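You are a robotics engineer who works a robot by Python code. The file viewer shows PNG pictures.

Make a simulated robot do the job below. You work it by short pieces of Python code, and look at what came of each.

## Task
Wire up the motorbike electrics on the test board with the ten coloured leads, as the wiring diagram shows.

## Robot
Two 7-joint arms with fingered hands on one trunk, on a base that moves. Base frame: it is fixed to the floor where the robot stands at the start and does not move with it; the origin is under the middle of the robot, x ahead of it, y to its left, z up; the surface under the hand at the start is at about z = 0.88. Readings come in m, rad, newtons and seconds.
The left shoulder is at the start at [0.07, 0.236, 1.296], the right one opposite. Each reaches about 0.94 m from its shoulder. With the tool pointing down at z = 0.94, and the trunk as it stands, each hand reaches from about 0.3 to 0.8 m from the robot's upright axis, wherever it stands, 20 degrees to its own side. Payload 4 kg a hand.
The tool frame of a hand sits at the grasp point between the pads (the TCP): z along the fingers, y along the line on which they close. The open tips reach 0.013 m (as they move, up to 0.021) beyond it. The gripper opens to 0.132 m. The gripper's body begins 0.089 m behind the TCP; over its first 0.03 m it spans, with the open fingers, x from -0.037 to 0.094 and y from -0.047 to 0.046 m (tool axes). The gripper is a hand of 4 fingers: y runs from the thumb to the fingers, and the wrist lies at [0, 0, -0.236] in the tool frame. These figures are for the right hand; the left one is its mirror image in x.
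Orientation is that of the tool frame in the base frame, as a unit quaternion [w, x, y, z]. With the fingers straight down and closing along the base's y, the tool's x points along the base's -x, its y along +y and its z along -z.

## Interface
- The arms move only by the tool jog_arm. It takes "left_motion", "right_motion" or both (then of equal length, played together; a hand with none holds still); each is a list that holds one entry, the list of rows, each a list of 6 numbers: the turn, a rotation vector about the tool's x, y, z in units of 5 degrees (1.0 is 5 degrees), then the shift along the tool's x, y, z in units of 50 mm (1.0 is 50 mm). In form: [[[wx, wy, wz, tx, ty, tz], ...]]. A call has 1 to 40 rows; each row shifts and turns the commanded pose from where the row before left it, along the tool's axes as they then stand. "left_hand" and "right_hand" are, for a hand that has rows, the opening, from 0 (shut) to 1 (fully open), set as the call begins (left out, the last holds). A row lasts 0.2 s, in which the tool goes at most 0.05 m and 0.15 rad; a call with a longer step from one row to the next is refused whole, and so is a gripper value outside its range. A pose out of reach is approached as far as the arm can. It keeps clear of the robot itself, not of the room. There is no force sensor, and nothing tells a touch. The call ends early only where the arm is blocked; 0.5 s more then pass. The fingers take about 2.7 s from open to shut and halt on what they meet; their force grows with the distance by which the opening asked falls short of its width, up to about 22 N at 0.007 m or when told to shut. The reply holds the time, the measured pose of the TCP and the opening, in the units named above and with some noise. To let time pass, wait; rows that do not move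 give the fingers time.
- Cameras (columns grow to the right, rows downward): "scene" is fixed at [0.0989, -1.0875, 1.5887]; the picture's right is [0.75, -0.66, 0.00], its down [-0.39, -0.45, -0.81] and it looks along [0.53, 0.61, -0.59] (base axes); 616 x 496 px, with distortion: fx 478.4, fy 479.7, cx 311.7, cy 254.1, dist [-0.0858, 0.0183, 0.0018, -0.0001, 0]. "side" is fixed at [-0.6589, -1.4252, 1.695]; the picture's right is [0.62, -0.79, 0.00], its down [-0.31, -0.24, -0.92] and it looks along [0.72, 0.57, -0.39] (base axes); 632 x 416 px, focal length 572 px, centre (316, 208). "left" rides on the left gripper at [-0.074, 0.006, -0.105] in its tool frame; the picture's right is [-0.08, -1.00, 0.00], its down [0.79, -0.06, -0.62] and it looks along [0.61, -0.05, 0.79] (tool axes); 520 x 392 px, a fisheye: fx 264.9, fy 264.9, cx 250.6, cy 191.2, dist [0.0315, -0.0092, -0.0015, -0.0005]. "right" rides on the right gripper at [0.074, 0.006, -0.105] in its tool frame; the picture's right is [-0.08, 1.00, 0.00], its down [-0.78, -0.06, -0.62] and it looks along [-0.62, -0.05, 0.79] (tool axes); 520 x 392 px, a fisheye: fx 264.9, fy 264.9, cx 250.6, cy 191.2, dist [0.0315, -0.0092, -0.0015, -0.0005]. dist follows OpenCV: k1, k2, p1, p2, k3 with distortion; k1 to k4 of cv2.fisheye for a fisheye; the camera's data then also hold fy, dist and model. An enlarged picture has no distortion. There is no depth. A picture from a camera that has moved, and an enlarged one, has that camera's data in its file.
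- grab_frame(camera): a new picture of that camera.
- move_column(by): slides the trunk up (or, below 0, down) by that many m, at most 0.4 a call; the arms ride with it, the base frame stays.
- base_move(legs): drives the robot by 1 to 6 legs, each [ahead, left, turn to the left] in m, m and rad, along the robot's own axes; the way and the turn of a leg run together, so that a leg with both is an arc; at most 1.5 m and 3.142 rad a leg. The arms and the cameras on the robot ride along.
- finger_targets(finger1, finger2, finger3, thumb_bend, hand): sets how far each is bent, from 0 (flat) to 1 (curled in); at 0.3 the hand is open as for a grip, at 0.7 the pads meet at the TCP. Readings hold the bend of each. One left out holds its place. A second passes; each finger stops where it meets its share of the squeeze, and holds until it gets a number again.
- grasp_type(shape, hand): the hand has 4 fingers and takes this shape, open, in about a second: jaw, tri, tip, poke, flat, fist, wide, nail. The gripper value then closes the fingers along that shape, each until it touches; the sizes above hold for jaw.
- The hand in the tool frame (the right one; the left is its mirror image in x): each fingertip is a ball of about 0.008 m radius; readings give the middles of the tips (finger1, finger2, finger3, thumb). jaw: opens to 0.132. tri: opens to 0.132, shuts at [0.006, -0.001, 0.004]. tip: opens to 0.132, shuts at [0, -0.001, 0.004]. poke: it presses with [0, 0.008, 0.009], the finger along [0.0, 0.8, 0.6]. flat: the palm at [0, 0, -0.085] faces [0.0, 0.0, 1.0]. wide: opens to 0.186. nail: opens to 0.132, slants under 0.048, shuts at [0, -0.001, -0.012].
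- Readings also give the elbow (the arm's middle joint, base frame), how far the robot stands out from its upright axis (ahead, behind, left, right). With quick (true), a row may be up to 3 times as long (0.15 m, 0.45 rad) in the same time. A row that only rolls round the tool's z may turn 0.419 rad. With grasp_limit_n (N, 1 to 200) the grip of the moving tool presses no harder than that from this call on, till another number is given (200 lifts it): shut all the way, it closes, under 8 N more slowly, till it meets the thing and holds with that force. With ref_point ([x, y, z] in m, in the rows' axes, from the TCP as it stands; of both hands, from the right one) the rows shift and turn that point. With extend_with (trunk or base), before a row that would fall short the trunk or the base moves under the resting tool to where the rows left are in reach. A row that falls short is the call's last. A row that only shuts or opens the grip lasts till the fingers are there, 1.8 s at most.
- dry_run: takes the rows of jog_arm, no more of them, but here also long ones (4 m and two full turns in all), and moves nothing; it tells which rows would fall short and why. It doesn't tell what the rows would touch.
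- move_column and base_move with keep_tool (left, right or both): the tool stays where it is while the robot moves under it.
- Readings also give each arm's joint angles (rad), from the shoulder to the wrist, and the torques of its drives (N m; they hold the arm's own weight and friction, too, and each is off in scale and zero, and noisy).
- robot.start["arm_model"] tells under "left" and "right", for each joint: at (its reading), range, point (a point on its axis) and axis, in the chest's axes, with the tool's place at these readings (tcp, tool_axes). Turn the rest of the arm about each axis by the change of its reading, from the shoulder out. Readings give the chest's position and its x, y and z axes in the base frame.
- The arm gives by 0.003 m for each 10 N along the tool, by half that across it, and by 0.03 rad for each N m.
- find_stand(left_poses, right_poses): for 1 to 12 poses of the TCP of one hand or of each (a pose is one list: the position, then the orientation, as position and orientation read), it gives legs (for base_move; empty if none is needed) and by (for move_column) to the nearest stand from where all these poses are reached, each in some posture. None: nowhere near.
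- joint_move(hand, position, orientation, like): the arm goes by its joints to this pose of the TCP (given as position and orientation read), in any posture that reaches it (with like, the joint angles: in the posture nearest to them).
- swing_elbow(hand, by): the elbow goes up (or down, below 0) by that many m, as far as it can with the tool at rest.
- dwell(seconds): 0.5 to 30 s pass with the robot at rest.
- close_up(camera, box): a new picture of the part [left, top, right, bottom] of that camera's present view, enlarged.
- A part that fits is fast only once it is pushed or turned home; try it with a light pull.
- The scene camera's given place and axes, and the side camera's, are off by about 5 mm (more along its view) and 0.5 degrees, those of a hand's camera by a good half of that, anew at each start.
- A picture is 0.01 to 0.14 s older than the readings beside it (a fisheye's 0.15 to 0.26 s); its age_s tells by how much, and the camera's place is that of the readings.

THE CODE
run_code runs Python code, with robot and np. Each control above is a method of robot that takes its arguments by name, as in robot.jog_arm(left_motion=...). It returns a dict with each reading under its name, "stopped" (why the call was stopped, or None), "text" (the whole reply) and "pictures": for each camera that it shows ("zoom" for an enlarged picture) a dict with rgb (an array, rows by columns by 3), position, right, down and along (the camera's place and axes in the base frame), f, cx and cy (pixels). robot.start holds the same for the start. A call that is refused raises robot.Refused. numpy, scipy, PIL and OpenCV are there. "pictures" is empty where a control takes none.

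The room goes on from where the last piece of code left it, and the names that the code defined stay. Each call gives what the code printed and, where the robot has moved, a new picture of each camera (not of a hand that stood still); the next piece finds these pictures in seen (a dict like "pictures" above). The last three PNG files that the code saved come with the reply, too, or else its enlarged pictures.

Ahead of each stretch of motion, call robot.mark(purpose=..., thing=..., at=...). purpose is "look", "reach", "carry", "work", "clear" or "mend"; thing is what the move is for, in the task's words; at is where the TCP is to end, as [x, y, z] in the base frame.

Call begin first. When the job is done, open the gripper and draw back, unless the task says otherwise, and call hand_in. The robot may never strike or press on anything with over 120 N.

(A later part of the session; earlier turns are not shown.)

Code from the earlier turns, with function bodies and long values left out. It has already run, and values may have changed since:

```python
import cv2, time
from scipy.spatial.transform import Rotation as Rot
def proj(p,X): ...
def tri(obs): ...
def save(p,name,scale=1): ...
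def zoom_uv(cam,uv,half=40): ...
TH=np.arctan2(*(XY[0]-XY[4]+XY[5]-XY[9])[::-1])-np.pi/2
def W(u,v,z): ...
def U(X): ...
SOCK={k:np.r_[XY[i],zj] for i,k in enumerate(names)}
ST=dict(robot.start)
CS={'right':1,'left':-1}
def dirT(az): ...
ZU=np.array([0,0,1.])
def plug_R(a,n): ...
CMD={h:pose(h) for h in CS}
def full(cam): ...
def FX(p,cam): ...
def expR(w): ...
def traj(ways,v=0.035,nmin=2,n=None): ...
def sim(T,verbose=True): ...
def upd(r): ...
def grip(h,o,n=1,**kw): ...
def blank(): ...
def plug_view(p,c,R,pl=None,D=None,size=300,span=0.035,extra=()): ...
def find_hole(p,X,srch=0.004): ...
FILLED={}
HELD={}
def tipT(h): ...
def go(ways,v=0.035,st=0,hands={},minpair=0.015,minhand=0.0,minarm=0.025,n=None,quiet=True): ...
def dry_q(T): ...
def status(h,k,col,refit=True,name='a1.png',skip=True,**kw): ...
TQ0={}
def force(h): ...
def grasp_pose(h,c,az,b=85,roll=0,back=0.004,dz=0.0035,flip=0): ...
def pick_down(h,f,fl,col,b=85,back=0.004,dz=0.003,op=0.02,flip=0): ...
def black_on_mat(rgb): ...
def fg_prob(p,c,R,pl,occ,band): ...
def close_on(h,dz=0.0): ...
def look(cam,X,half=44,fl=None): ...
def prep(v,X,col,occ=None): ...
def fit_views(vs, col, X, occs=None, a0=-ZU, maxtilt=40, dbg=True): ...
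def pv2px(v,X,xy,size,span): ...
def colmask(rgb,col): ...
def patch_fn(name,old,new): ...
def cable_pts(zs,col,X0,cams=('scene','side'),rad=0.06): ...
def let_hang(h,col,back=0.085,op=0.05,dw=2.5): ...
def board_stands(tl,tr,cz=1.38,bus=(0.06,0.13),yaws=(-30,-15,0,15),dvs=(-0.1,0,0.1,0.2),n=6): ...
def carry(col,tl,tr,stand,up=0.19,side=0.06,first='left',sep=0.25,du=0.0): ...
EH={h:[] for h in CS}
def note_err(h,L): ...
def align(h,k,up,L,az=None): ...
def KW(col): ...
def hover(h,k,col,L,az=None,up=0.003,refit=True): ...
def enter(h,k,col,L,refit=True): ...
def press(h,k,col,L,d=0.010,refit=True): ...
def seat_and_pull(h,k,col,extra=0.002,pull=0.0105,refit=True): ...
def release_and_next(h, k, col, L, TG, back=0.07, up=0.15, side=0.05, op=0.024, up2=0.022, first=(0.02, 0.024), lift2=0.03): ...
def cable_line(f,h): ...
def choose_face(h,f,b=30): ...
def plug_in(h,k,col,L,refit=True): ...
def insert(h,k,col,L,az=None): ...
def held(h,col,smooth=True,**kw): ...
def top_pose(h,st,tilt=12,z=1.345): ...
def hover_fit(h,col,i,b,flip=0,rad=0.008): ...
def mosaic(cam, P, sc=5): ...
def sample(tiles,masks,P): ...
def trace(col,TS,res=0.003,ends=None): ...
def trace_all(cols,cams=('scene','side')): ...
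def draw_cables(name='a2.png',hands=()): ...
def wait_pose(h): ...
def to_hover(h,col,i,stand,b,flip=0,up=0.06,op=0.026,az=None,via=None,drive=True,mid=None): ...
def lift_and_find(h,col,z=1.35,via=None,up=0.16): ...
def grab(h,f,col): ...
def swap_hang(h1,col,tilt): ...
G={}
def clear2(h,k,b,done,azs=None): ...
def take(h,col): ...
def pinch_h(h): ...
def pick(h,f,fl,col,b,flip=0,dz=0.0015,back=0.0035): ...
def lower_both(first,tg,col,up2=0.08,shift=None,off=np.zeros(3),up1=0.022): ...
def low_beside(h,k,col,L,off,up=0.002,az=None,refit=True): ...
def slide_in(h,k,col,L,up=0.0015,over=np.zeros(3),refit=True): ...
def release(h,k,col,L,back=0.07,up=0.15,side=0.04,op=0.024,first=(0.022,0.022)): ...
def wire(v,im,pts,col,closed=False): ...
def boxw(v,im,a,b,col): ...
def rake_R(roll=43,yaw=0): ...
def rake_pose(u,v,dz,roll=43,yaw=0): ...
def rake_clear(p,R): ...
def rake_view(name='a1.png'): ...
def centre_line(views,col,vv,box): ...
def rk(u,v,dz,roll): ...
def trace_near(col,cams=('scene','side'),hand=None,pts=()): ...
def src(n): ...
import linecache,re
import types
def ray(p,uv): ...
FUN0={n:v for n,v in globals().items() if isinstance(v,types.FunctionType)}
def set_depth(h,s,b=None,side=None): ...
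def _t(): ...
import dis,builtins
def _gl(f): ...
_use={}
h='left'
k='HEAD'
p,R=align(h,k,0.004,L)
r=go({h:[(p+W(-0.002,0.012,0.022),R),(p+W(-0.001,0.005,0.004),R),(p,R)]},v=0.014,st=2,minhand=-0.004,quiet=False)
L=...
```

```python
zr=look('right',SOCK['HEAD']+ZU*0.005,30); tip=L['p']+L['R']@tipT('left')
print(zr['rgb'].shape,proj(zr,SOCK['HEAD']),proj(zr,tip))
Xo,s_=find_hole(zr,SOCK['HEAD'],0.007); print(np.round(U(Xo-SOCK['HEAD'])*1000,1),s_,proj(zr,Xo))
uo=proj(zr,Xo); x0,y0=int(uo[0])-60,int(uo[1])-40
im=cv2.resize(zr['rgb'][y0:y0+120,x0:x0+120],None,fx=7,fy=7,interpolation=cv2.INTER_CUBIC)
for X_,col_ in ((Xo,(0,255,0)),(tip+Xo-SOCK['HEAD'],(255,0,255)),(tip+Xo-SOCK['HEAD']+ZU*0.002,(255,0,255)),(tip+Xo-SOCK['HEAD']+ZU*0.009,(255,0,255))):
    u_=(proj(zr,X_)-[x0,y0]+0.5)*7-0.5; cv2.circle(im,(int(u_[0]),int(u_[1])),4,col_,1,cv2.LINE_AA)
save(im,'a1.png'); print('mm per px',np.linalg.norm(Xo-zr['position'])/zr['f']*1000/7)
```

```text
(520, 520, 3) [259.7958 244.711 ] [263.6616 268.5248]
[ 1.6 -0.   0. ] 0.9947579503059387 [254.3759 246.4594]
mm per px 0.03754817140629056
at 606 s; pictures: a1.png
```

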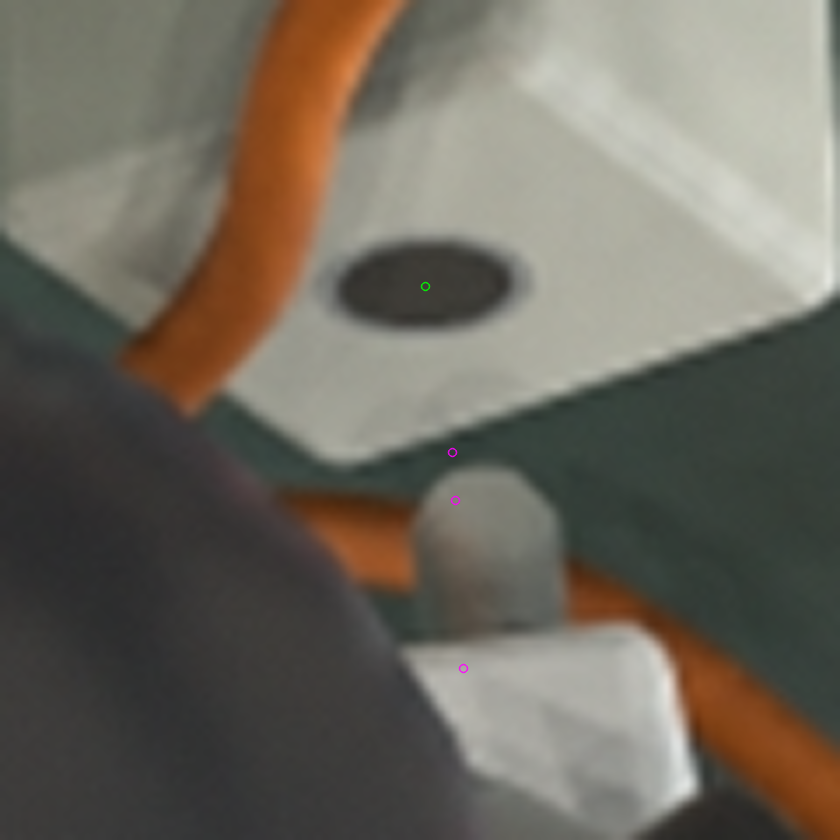

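```python
h='left'; k='HEAD'
print(tipT(h)@np.array([-0.42*CS[h],0,0.9075]))
HELD[h]=set_depth(h,0.0164); HELD[h]['ds']=[0.0164]*6
L=status(h,k,'white',refit=False,skip=False)
p,R=align(h,k,0.002,L)
r=go({h:[(p,R)]},v=0.008,st=2,minhand=-0.004)
L=status(h,k,'white',skip=False); note_err(h,L); print(np.round(np.array(HELD[h]['ds'])*1000,1), np.round(U(np.array(EH[h]))*1000,1))
def xcheck(h,k,L,cam,name='a3.png',half=30):
    zr=look(cam,SOCK[k]+ZU*0.005,half); tip=L['p']+L['R']@tipT(h); Xo,s_=find_hole(zr,SOCK[k],0.007); print(' xcheck hole off',np.round(U(Xo-SOCK[k])*1000,1),round(s_,2))
    mm=np.linalg.norm(Xo-zr['position'])/zr['f']*1000; n=int(14/mm); uo=proj(zr,Xo+ZU*0.004); x0,y0=max(0,int(uo[0])-n),max(0,int(uo[1])-n); sc=600/(2*n)
    im=cv2.resize(zr['rgb'][y0:y0+2*n,x0:x0+2*n],None,fx=sc,fy=sc,interpolation=cv2.INTER_CUBIC); e=Xo-SOCK[k]
    for X_,col_ in ((Xo,(0,255,0)),(tip+e,(255,0,255)),(tip+e+ZU*0.0025,(255,0,255)),(tip+e+ZU*0.009,(255,0,255))):
        u_=(proj(zr,X_)-[x0,y0]+0.5)*sc-0.5; cv2.circle(im,(int(u_[0]),int(u_[1])),4,col_,1,cv2.LINE_AA)
    save(im,name); print(' mm/px',round(mm/sc,4),'picture right is',np.round(U(zr['right']),2))
xcheck(h,k,L,'right')
save(zoom_uv(h,(256,150),70),'a2.png')
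```

```text
0.017830426202878648
  HEAD: up0 5.8 fwd -2.0 lat 1.3 up 7.0 tilt f0.6 l0.7 holes 2 F 0.0
 held left b 32.0 side -4.0 pinch [-3.8 -2.5 -2.3] tip [-15.2  -0.2  24.4] dd -0.8 q [3.5, 5.9, 2.3] 0.7 2.4
  HEAD: up0 2.7 fwd -0.8 lat -0.2 up 3.3 tilt f0.5 l0.1 holes 2 F 1.2
[16.4 16.4 16.4 16.4 16.4 16.4 15.8] [[-1.1  0.7 -1. ]
 [-0.8  2.1  1.1]
 [-1.8  1.7  1.3]]
 xcheck hole off [ 1.5 -0.3  0. ] 0.99
 mm/px 0.0464 picture right is [-0.88  0.47  0.08]
at 606 s; pictures: scene, left, side, a1.png, a3.png, a2.png
```

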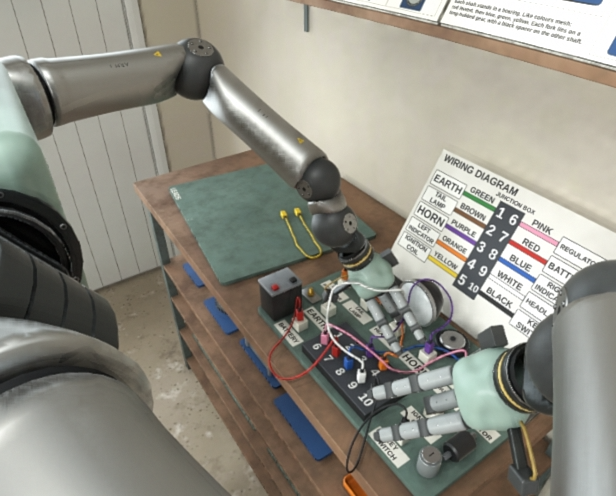

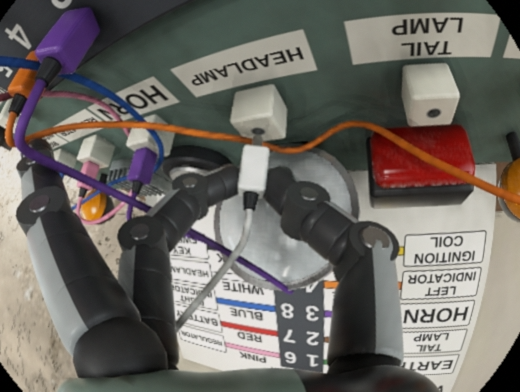

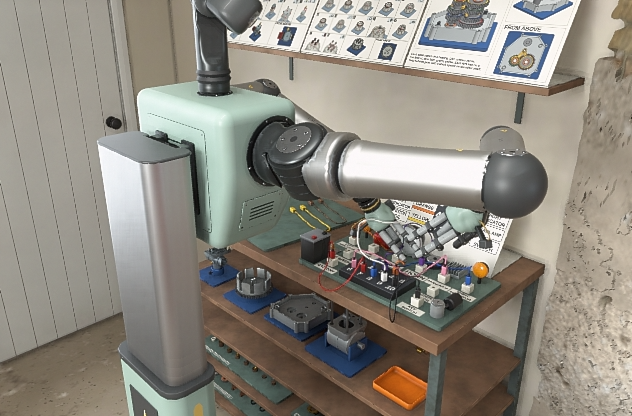

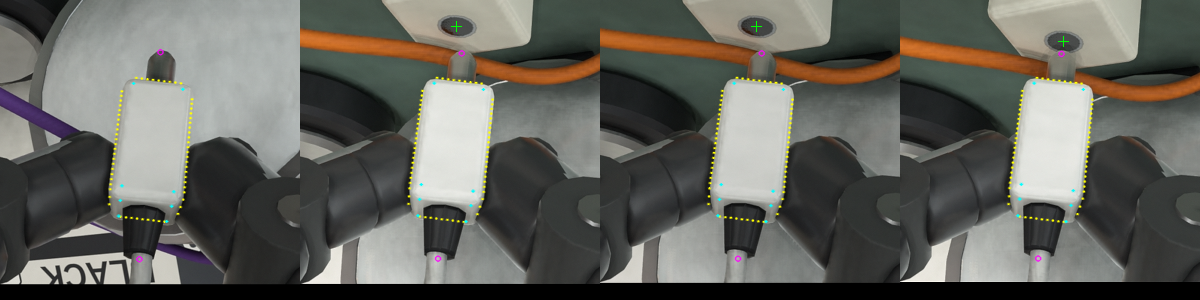

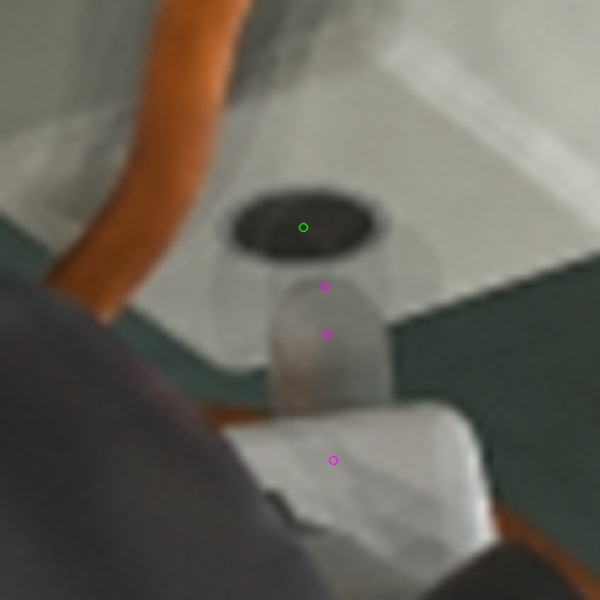

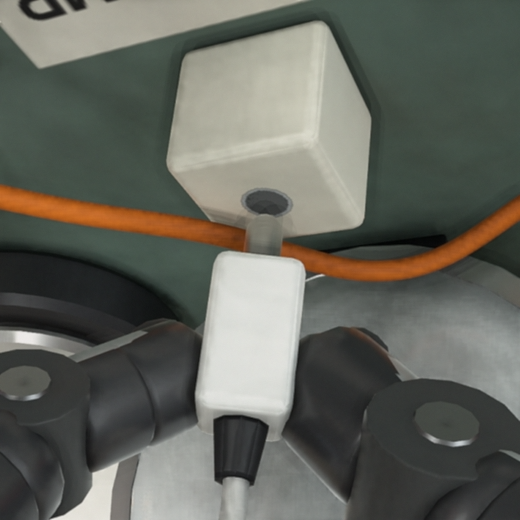

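```python
L,ok=plug_in('left','HEAD','white',L); print(ok)
save(zoom_uv('left',(256,150),70),'a2.png')
save(np.hstack([cv2.resize(look(c_,SOCK['HEAD']+ZU*0.01,hf)['rgb'],(620,500)) for c_,hf in (('right',30),('scene',40),('side',36))]),'a3.png')
```

```text
held left b 32.0 side -4.2 pinch [-3.4 -2.6 -2.5] tip [-15.1  -0.2  24. ] dd -0.9 q [3.5, 5.7, 2.7] 0.7 2.4
  HEAD: up0 -2.4 fwd 0.3 lat -0.8 up -2.6 tilt f-0.0 l0.3 holes 1 F 4.4
 held left b 32.1 side -3.8 pinch [-2.6 -2.9 -2.7] tip [-14.9   0.3  23.2] dd -1.3 q [3.5, 3.1, 1.9] 0.7 2.2
  HEAD: up0 -8.9 fwd 1.0 lat -0.6 up -9.5 tilt f0.2 l-0.2 holes 1 F 12.4
  pressed 17.1
 held left b 32.0 side -3.6 pinch [-3.1 -2.9 -3.2] tip [-15.5   0.4  23.4] dd -1.4 q [3.9, 2.6, 1.6] 0.7 2.4
  HEAD: up0 -9.3 fwd -0.5 lat -0.9 up -9.0 tilt f-0.2 l-0.4 holes 1 F 0.8
True
at 611 s; pictures: scene, left, side, a1.png, a2.png, a3.png
```

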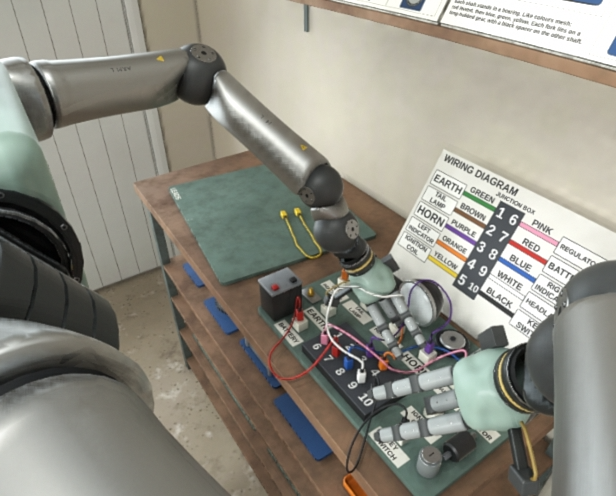

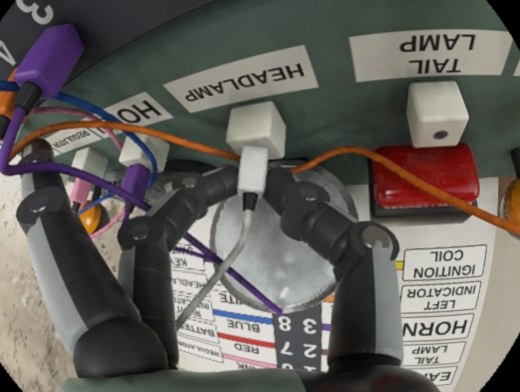

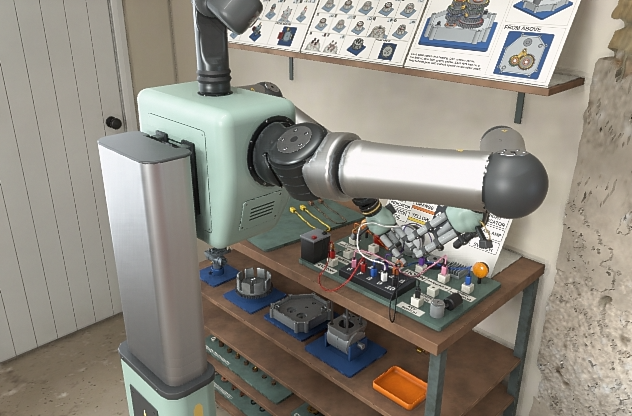

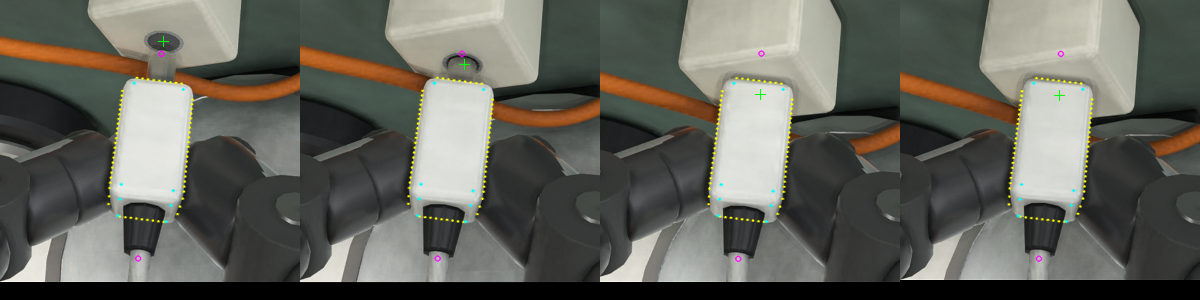

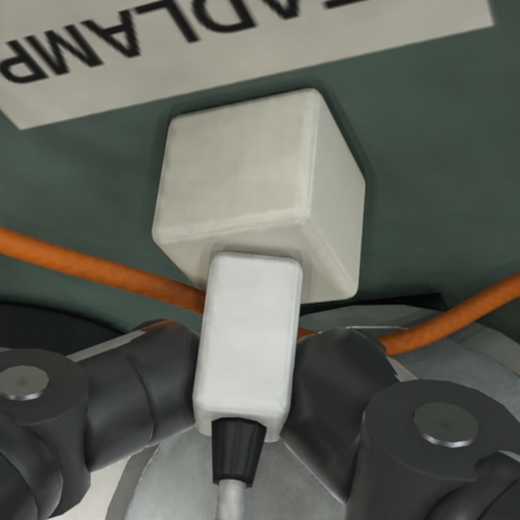

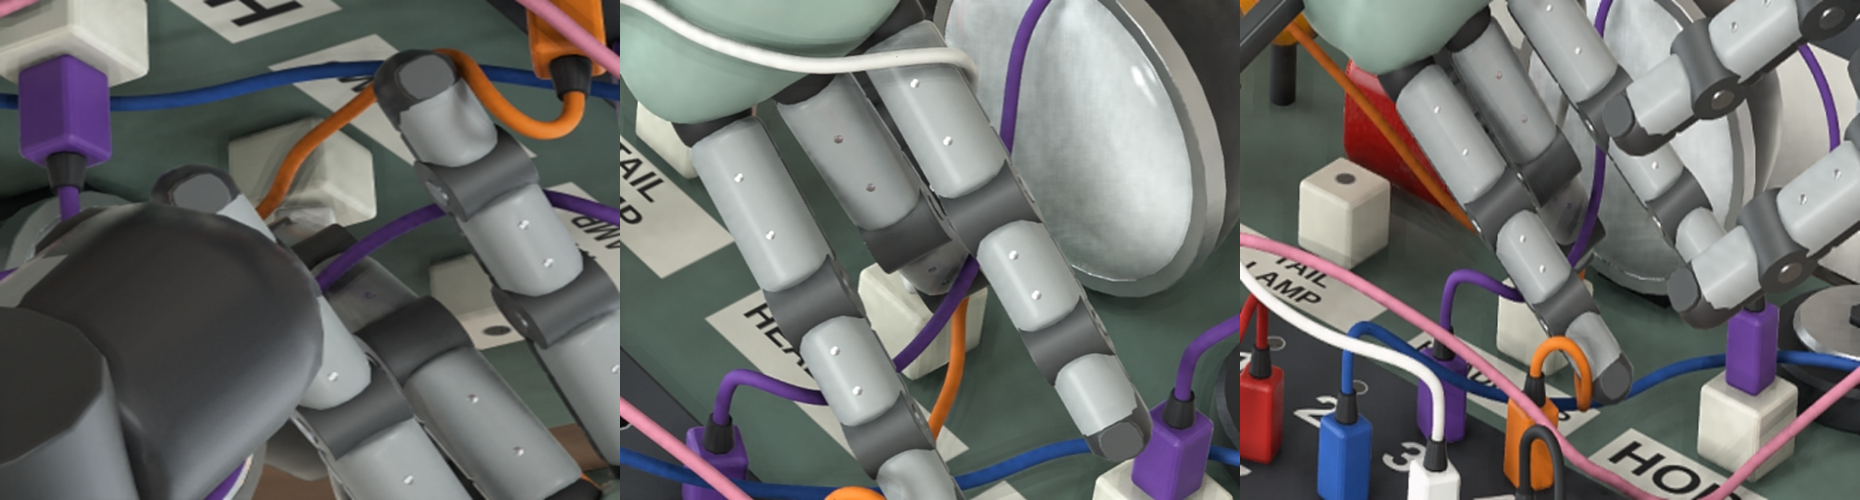

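```python
h='left'; k='HEAD'; p,R=CMD[h]; hz=L['hz']
def rolled(R,a): return R@expR(np.array([np.radians(a),0,0]))
for a_ in (25,-25): print(a_,np.round(U(rolled(R,a_)@np.array([0,0.65,0.76])),2))
sg=25 if (rolled(R,25)@np.array([0,0.65,0.76]))[2]<(rolled(R,-25)@np.array([0,0.65,0.76]))[2] else -25
A_=(p+ZU*0.04-hz*0.004,R); B_=(W(0.752,-0.600,1.035),rolled(R,sg*0.7)); C_=(W(0.785,-0.595,1.10),rolled(R,sg*1.2)); D_=(W(0.78,-0.56,1.17),rolled(R,sg*1.2))
T=traj({h:[A_,B_,C_,D_]},v=0.02); sim(T); print(dry_q(T))
for P_ in (A_,B_,C_,D_): print('tips',np.round(U(P_[0]+P_[1]@np.array([0,0.11,-0.005])),3),'knuckle',np.round(U(P_[0]+P_[1]@np.array([0,0.045,-0.085])),3))
```

```text
25 [ 0.3  -0.52 -0.8 ]
-25 [-0.24 -0.93 -0.29]
 sim left jm,arm,hand,err [0.14  0.135 0.012 0.   ] [ 1.99 -0.02 -2.03  1.47 -1.28 -0.22  1.16]
 sim rows 19 pair 0.205
True
tips [ 0.686 -0.695  0.989] knuckle [ 0.681 -0.614  1.052]
tips [ 0.715 -0.702  1.018] knuckle [ 0.69  -0.64   1.097]
tips [ 0.762 -0.696  1.064] knuckle [ 0.725 -0.652  1.149]
tips [ 0.757 -0.661  1.134] knuckle [ 0.72  -0.617  1.219]
at 611 s; pictures: scene, side
```

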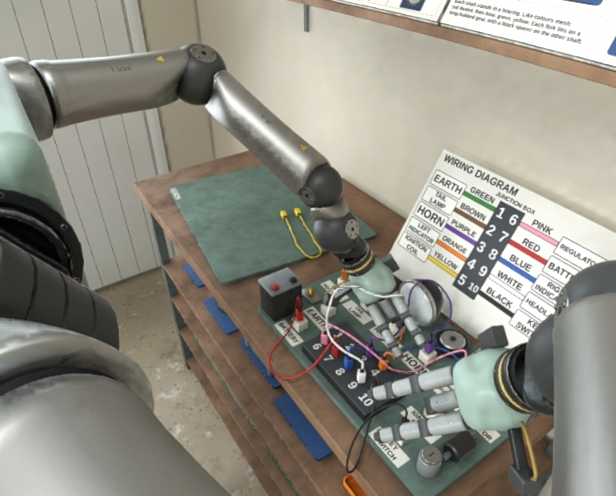

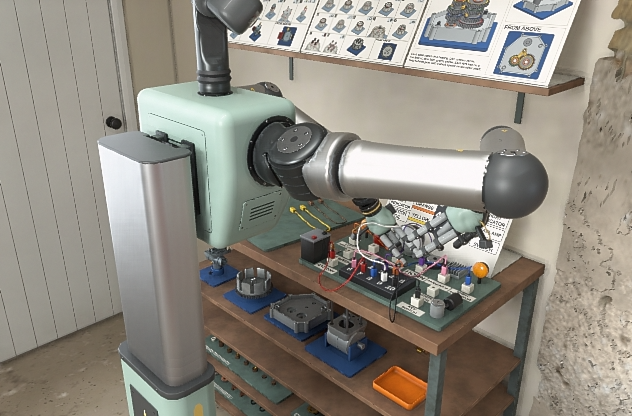

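```python
robot.mark(purpose='clear',thing='white plug in socket HEADLAMP',at=[float(x) for x in D_[0]])
grip(h,0.024/0.132); FILLED['HEAD']='white'; HELD.pop(h,None)
r=go({h:[A_,B_]},v=0.018,st=0,minhand=-0.004)
print(force(h))
save(look('scene',W(0.70,-0.62,1.0),110)['rgb'],'a2.png'); save(look('right',W(0.70,-0.62,1.0),110)['rgb'],'a3.png')
```

```text
grip left t 611.7 open 0.0264 [0.03, 0.62, 0.03, 0.62] [-0.0003, 0.0206, 0.005] [0.0012, -0.0212, 0.0028]
-2.195474077780896
at 614 s; pictures: scene, left, side, a2.png, a3.png
```

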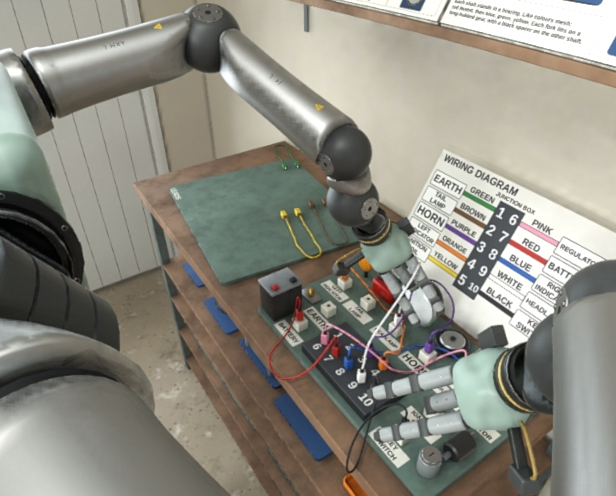

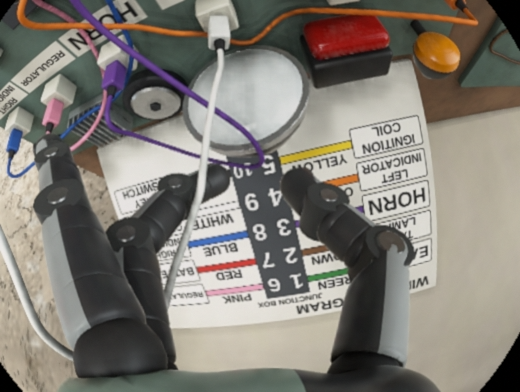

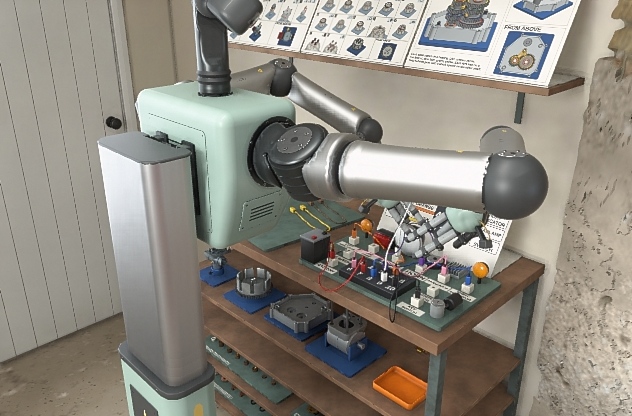

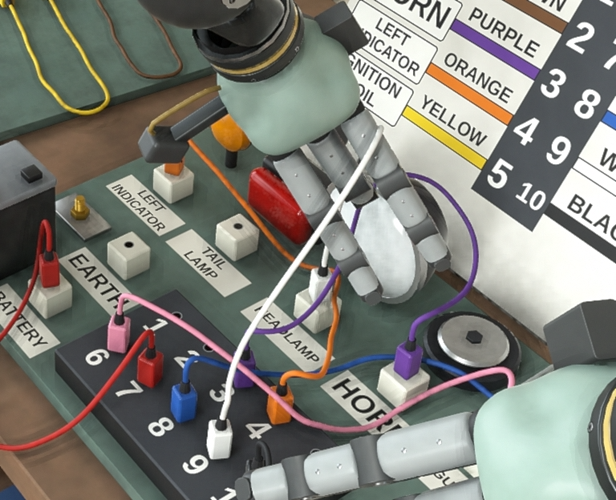

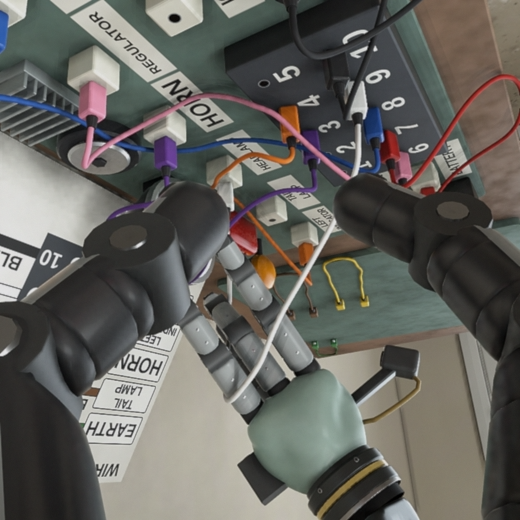

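```python
p,R=CMD[h]; dfin=R@np.array([0,0.65,0.76]); print(np.round(U(dfin),2))
E1=(p-dfin*0.03,rolled(R,4)); E2=(p-dfin*0.105+W(0.012,-0.005,0),rolled(R,8))
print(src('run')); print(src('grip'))
robot.finger_targets(finger2=0.25,hand='left'); 
r=go({h:[E1,E2]},v=0.018,st=0,minhand=-0.004)
save(look('scene',W(0.70,-0.62,1.0),110)['rgb'],'a2.png'); save(look('right',W(0.70,-0.62,1.0),110)['rgb'],'a3.png')
```

```text
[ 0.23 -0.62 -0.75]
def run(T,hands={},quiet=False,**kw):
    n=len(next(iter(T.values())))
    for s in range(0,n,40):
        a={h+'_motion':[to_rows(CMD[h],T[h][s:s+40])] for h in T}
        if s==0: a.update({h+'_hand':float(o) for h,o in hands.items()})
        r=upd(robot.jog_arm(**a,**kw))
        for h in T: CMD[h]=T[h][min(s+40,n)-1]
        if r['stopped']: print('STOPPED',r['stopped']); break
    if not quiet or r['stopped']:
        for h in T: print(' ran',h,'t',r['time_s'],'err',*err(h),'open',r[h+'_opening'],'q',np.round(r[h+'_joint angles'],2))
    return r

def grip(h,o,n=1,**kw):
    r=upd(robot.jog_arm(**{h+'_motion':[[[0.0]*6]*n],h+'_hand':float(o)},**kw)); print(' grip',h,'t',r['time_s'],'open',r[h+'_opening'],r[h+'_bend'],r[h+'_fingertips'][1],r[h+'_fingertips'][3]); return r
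at 618 s; pictures: scene, left, side, a2.png, a3.png
```

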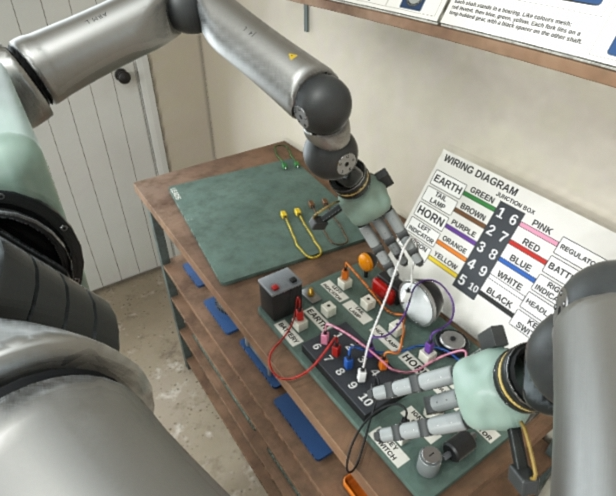

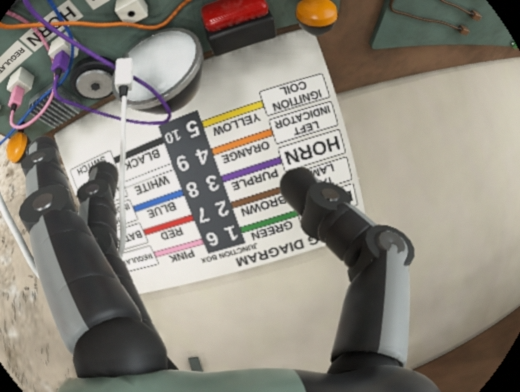

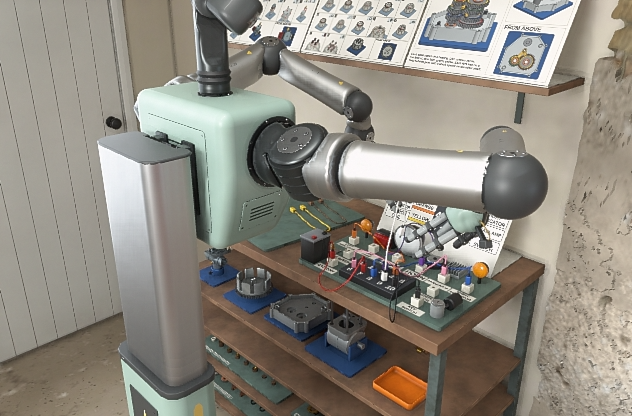

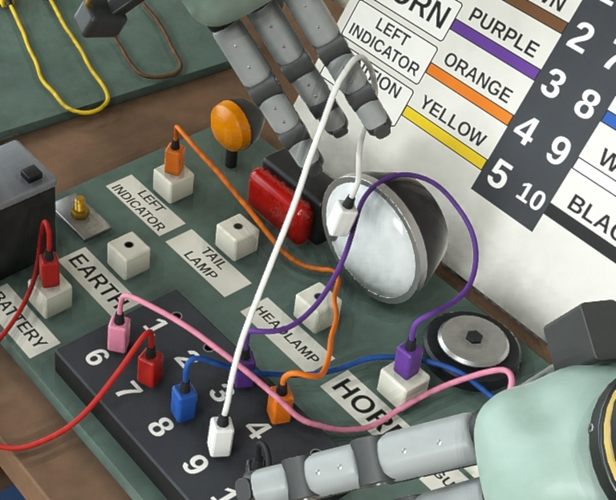

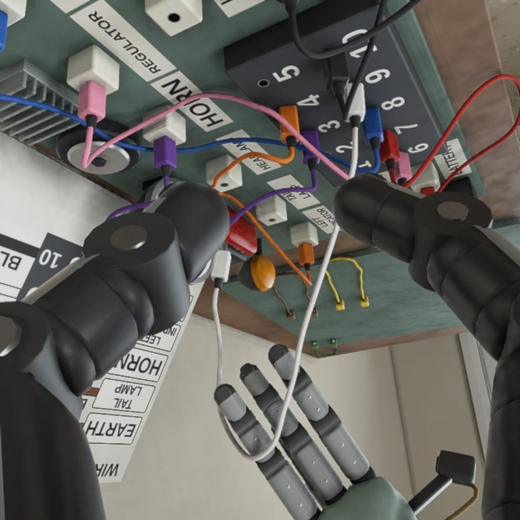

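```python
FILLED.pop('HEAD',None); upd(robot.grab_frame(camera='left')) if False else None
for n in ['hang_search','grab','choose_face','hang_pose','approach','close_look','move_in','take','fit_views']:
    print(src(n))
```

```text
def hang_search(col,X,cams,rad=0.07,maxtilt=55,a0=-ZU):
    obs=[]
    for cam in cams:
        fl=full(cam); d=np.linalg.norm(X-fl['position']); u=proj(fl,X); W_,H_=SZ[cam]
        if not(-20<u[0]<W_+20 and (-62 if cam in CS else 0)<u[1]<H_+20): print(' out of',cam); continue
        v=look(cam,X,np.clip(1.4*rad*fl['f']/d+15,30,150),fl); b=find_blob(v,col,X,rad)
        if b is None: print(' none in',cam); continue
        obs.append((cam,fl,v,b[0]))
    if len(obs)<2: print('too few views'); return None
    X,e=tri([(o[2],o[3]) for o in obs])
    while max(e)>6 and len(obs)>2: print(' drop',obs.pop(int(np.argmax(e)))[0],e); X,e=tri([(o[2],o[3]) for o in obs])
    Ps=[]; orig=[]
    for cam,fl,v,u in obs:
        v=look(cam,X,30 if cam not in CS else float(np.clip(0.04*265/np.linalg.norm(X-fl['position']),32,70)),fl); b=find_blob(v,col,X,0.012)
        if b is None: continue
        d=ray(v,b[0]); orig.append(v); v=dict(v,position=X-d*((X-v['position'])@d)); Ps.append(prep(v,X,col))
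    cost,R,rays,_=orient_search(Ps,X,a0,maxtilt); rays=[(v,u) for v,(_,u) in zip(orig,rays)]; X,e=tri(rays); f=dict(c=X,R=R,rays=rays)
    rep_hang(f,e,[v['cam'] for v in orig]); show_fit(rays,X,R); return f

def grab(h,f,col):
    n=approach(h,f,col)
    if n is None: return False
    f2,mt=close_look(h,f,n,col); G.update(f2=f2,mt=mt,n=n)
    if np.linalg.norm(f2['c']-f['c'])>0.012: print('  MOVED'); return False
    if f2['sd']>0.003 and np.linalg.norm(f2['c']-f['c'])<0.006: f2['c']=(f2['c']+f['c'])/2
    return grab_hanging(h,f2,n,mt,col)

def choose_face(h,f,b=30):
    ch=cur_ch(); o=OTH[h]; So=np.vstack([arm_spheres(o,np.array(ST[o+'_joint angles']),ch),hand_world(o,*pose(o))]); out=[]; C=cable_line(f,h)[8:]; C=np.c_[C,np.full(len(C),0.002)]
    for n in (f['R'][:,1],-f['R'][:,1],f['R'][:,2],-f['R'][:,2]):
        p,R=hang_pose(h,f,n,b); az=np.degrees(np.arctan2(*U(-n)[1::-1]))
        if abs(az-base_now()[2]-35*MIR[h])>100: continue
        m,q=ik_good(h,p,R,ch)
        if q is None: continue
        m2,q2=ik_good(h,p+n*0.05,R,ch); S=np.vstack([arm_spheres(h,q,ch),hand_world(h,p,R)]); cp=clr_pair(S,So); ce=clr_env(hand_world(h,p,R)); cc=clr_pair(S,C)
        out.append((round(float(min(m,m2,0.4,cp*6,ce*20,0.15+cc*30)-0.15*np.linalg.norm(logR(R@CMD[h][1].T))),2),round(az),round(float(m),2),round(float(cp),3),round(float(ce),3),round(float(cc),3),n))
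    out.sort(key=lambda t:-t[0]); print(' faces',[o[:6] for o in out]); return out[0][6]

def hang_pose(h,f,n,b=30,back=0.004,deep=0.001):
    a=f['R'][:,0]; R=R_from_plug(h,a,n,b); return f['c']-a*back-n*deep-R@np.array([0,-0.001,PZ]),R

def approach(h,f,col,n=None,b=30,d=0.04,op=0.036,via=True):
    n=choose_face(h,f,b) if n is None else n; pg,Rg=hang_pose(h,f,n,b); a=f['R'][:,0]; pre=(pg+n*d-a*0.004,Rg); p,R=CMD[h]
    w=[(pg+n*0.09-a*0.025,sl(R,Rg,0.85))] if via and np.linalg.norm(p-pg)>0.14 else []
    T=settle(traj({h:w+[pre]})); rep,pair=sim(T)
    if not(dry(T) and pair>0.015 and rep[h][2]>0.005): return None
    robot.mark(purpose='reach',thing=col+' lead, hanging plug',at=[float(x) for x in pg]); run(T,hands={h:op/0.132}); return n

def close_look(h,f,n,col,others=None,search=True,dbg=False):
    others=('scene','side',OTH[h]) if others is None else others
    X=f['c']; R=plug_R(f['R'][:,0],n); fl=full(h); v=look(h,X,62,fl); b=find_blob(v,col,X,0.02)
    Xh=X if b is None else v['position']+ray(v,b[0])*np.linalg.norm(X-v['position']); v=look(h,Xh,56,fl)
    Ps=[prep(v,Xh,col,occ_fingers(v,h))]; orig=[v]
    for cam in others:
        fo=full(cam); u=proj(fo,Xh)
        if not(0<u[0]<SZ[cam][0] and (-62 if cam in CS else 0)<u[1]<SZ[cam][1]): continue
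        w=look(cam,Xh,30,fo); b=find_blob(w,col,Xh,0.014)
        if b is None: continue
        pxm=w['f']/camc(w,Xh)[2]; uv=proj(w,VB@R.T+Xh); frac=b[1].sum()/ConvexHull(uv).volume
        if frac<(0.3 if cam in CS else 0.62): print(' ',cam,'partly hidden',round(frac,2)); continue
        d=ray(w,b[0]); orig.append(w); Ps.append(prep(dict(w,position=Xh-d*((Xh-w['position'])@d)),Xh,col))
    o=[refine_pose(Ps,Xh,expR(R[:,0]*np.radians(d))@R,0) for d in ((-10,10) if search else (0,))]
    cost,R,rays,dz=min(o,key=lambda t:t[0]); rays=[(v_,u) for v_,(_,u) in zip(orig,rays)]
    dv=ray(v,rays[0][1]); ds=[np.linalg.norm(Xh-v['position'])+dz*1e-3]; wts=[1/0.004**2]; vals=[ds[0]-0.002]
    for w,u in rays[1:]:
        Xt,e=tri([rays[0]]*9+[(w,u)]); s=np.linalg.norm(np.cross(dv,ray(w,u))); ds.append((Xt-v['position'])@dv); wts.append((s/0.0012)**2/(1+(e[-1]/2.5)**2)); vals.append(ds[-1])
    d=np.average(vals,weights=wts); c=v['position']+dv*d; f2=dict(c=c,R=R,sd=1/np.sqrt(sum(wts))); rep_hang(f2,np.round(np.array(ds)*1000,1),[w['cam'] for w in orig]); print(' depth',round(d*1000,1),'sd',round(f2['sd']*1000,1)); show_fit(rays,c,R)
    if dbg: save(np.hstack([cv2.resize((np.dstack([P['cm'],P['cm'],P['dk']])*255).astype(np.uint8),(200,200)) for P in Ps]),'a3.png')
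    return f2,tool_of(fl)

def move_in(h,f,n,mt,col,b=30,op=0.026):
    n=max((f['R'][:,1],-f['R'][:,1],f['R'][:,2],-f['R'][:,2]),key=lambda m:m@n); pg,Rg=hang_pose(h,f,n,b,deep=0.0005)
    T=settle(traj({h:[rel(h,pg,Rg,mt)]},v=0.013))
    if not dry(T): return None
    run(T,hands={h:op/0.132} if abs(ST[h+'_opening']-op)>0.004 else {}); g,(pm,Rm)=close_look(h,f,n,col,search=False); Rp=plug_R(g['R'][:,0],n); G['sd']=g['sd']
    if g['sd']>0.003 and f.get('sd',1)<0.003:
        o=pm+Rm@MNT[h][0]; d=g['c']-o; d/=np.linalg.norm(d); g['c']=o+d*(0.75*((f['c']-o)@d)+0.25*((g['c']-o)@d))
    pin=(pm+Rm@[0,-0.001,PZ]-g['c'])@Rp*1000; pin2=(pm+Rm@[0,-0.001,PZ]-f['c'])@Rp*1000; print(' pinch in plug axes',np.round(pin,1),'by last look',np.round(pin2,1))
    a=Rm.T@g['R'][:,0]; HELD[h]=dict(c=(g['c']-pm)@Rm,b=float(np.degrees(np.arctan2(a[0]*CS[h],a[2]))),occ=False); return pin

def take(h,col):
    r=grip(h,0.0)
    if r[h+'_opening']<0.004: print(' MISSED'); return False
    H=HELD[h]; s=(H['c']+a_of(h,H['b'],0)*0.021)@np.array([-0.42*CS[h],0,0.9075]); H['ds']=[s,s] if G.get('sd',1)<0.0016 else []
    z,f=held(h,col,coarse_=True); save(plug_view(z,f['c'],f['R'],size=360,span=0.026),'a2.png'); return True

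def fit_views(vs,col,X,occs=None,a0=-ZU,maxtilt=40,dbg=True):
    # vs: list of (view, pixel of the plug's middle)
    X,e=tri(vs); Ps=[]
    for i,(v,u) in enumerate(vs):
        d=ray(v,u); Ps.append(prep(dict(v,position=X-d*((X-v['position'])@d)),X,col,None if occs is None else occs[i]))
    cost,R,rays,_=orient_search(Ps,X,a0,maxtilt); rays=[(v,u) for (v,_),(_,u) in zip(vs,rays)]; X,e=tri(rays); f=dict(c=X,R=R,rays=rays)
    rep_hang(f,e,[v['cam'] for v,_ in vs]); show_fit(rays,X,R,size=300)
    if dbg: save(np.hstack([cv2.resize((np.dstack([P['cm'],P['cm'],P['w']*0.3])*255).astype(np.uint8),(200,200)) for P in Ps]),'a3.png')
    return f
at 618 s; pictures: none, as the robot has not moved
```

```python
fs,fr,fl_=full('scene'),full('right'),full('left')
save(np.hstack([cv2.resize(zoom_uv('scene',(398,300),36),(620,500)),cv2.resize(zoom_uv('left',(124,80),45),(500,500)),cv2.resize(zoom_uv('side',(404,236),36),(760,500))]),'a1.png') if False else None
def rgbz(cam,uv,half,size): 
    z=zoom_uv(cam,uv,half); return cv2.resize(z['rgb'] if isinstance(z,dict) else z,size)
save(np.hstack([rgbz('scene',(398,300),36,(620,500)),rgbz('left',(124,80),45,(500,500)),rgbz('side',(404,236),36,(760,500))]),'a1.png')
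save(np.hstack([rgbz('scene',(400,255),36,(620,500)),cv2.resize(look('right',U(np.zeros(3))+W(0.73,-0.62,1.11),40)['rgb'],(500,500))]),'a2.png')
save(np.hstack([cv2.resize(look(c_,SOCK['9']+ZU*0.01,hf)['rgb'],sz) for c_,hf,sz in (('right',36,(500,500)),('scene',30,(620,500)),('side',30,(760,500)))]),'a3.png')
print(ST['left_bend'],ST['left_fingertips'])
```

```text
[0.02, 0.25, 0.01, 0.63] [[-0.0229, 0.1016, -0.0119], [0.0004, 0.0797, 0.0036], [0.0234, 0.1016, -0.0117], [0.0012, -0.0212, 0.0028]]
at 618 s; pictures: a1.png, a2.png, a3.png
```

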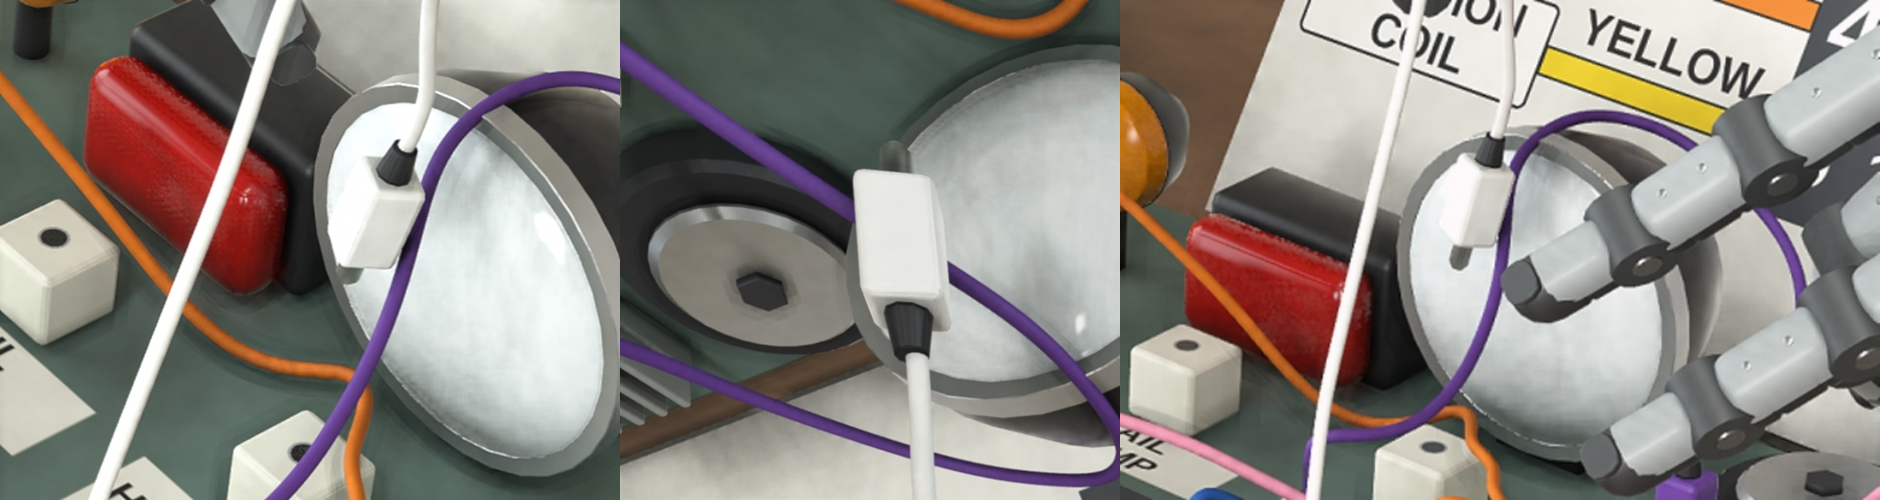

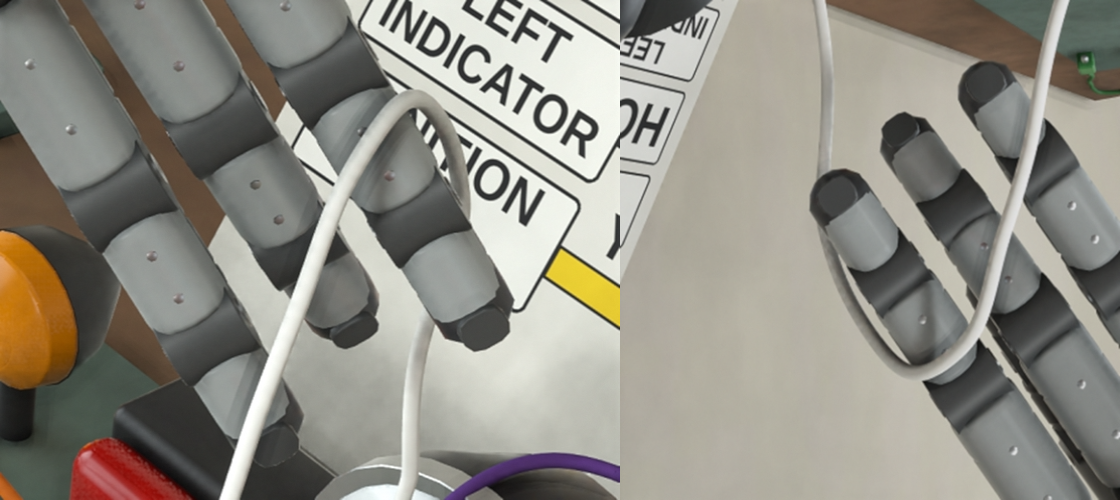

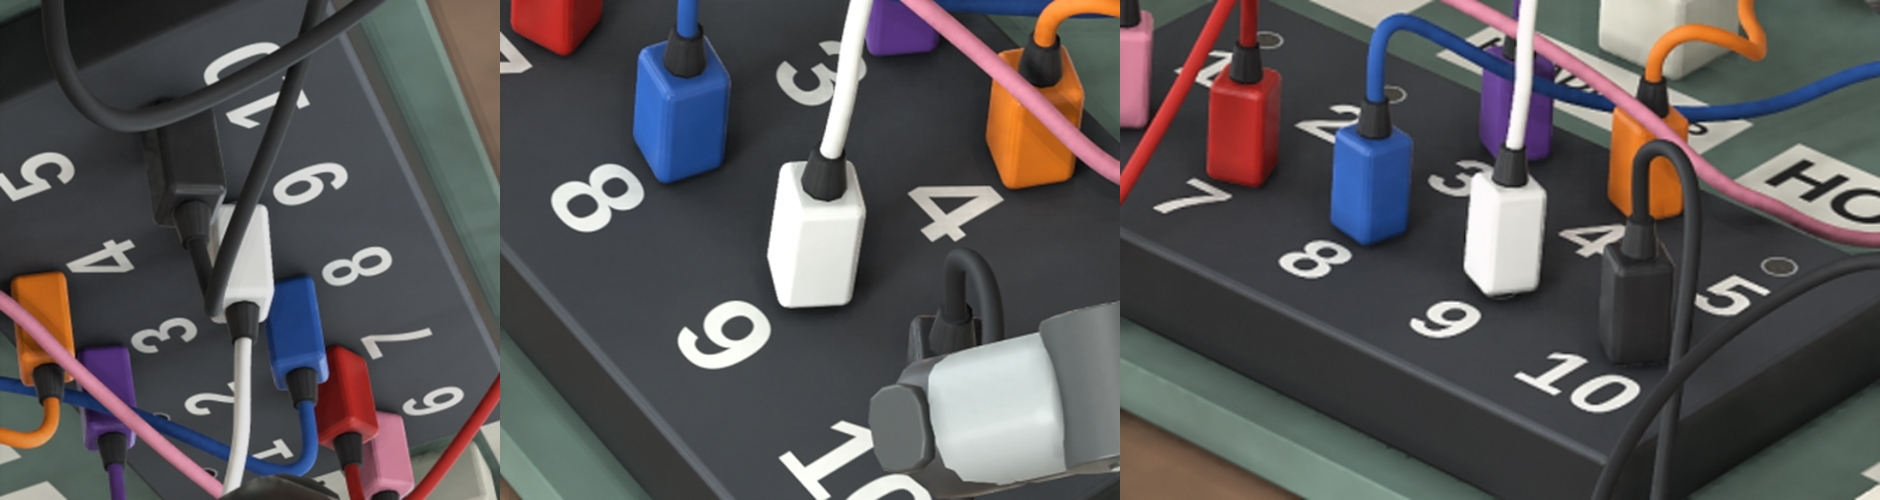

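```python
def px2(cam,uv,half,size,pt):
    z=FX(zoom_uv(cam,uv,half),cam); H_,W_=z['rgb'].shape[:2]; return z,np.array([(pt[0]+0.5)*W_/size[0]-0.5,(pt[1]+0.5)*H_/size[1]-0.5])
def tri_pts(P): return tri([px2('scene',(398,300),36,(620,500),P[0]),px2('left',(124,80),45,(500,500),P[1]),px2('side',(404,236),36,(760,500),P[2])])
Xc,e=tri_pts([(379,214),(902-620,248),(1477-1120,202)]); print('centre',np.round(U(Xc),4),e)
Xt,e=tri_pts([(346,280),(895-620,143),(1458-1120,268)]); print('tip',np.round(U(Xt),4),e)
Xb,e=tri_pts([(405,146),(911-620,352),(1494-1120,136)]); print('boot end',np.round(U(Xb),4),e)
print('axis',np.round(U(Xt-Xb)/np.linalg.norm(Xt-Xb),3),np.linalg.norm(Xt-Xb))
def home_view(k,az,cams=(('side',24),('scene',24)),up=0.0,size=400):
    R_=plug_R(-ZU,-dirT(az)); c_=SOCK[k]+ZU*(0.012+up); ims=[]
    for cam,hf in cams: ims.append(plug_view(look(cam,c_,hf),c_,R_,size=size,span=0.03))
    return np.hstack(ims)
save(np.vstack([np.hstack([home_view('9',66),home_view('8',20)]),np.hstack([home_view('10',20),home_view('7',0)])]),'a1.png')
clear2('right','HEAD',32,list(FILLED))
print(np.round(U(CMD['left'][0]),3),np.round(U(CMD['left'][1].T),2))
```

```text
centre [ 0.7444 -0.6094  0.9939] [0.94, 1.07, 0.32]
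tip [ 0.7412 -0.6061  0.9736] [0.61, 1.09, 0.49]
boot end [ 0.7467 -0.6119  1.014 ] [0.79, 0.9, 0.22]
axis [-0.133  0.14  -0.981] 0.04120912322646782
right HEAD
  az    -60  -50  -40  -30  -20  -10    0   10   20   30   40   50   60   70   80   90  100  110
  stat  -16  -11  -10    7    8    8   15   22   22   11    7    7    1   -6  -12  -17  -21  -22
  plug   38   35   35   38   27   25   23   25   23   23   24   26   17    7   -3  -11   -3   -5
  stub   36   33   33   25    6    3   -4    1    3    5    0   12    9    6   -1   -6    3   -3
  view   21   20   20   20   21   22   22   22   22   21   20   20   20   21   22   18   19   22
  push   58   -5   53   56   57   58   58   58   58   58   59   60   62   64   65   66   66   64
[ 0.74  -0.54   1.114] [[ 0.77 -0.36  0.53]
 [-0.23 -0.93 -0.3 ]
 [ 0.6   0.11 -0.79]]
at 618 s; pictures: a1.png
```

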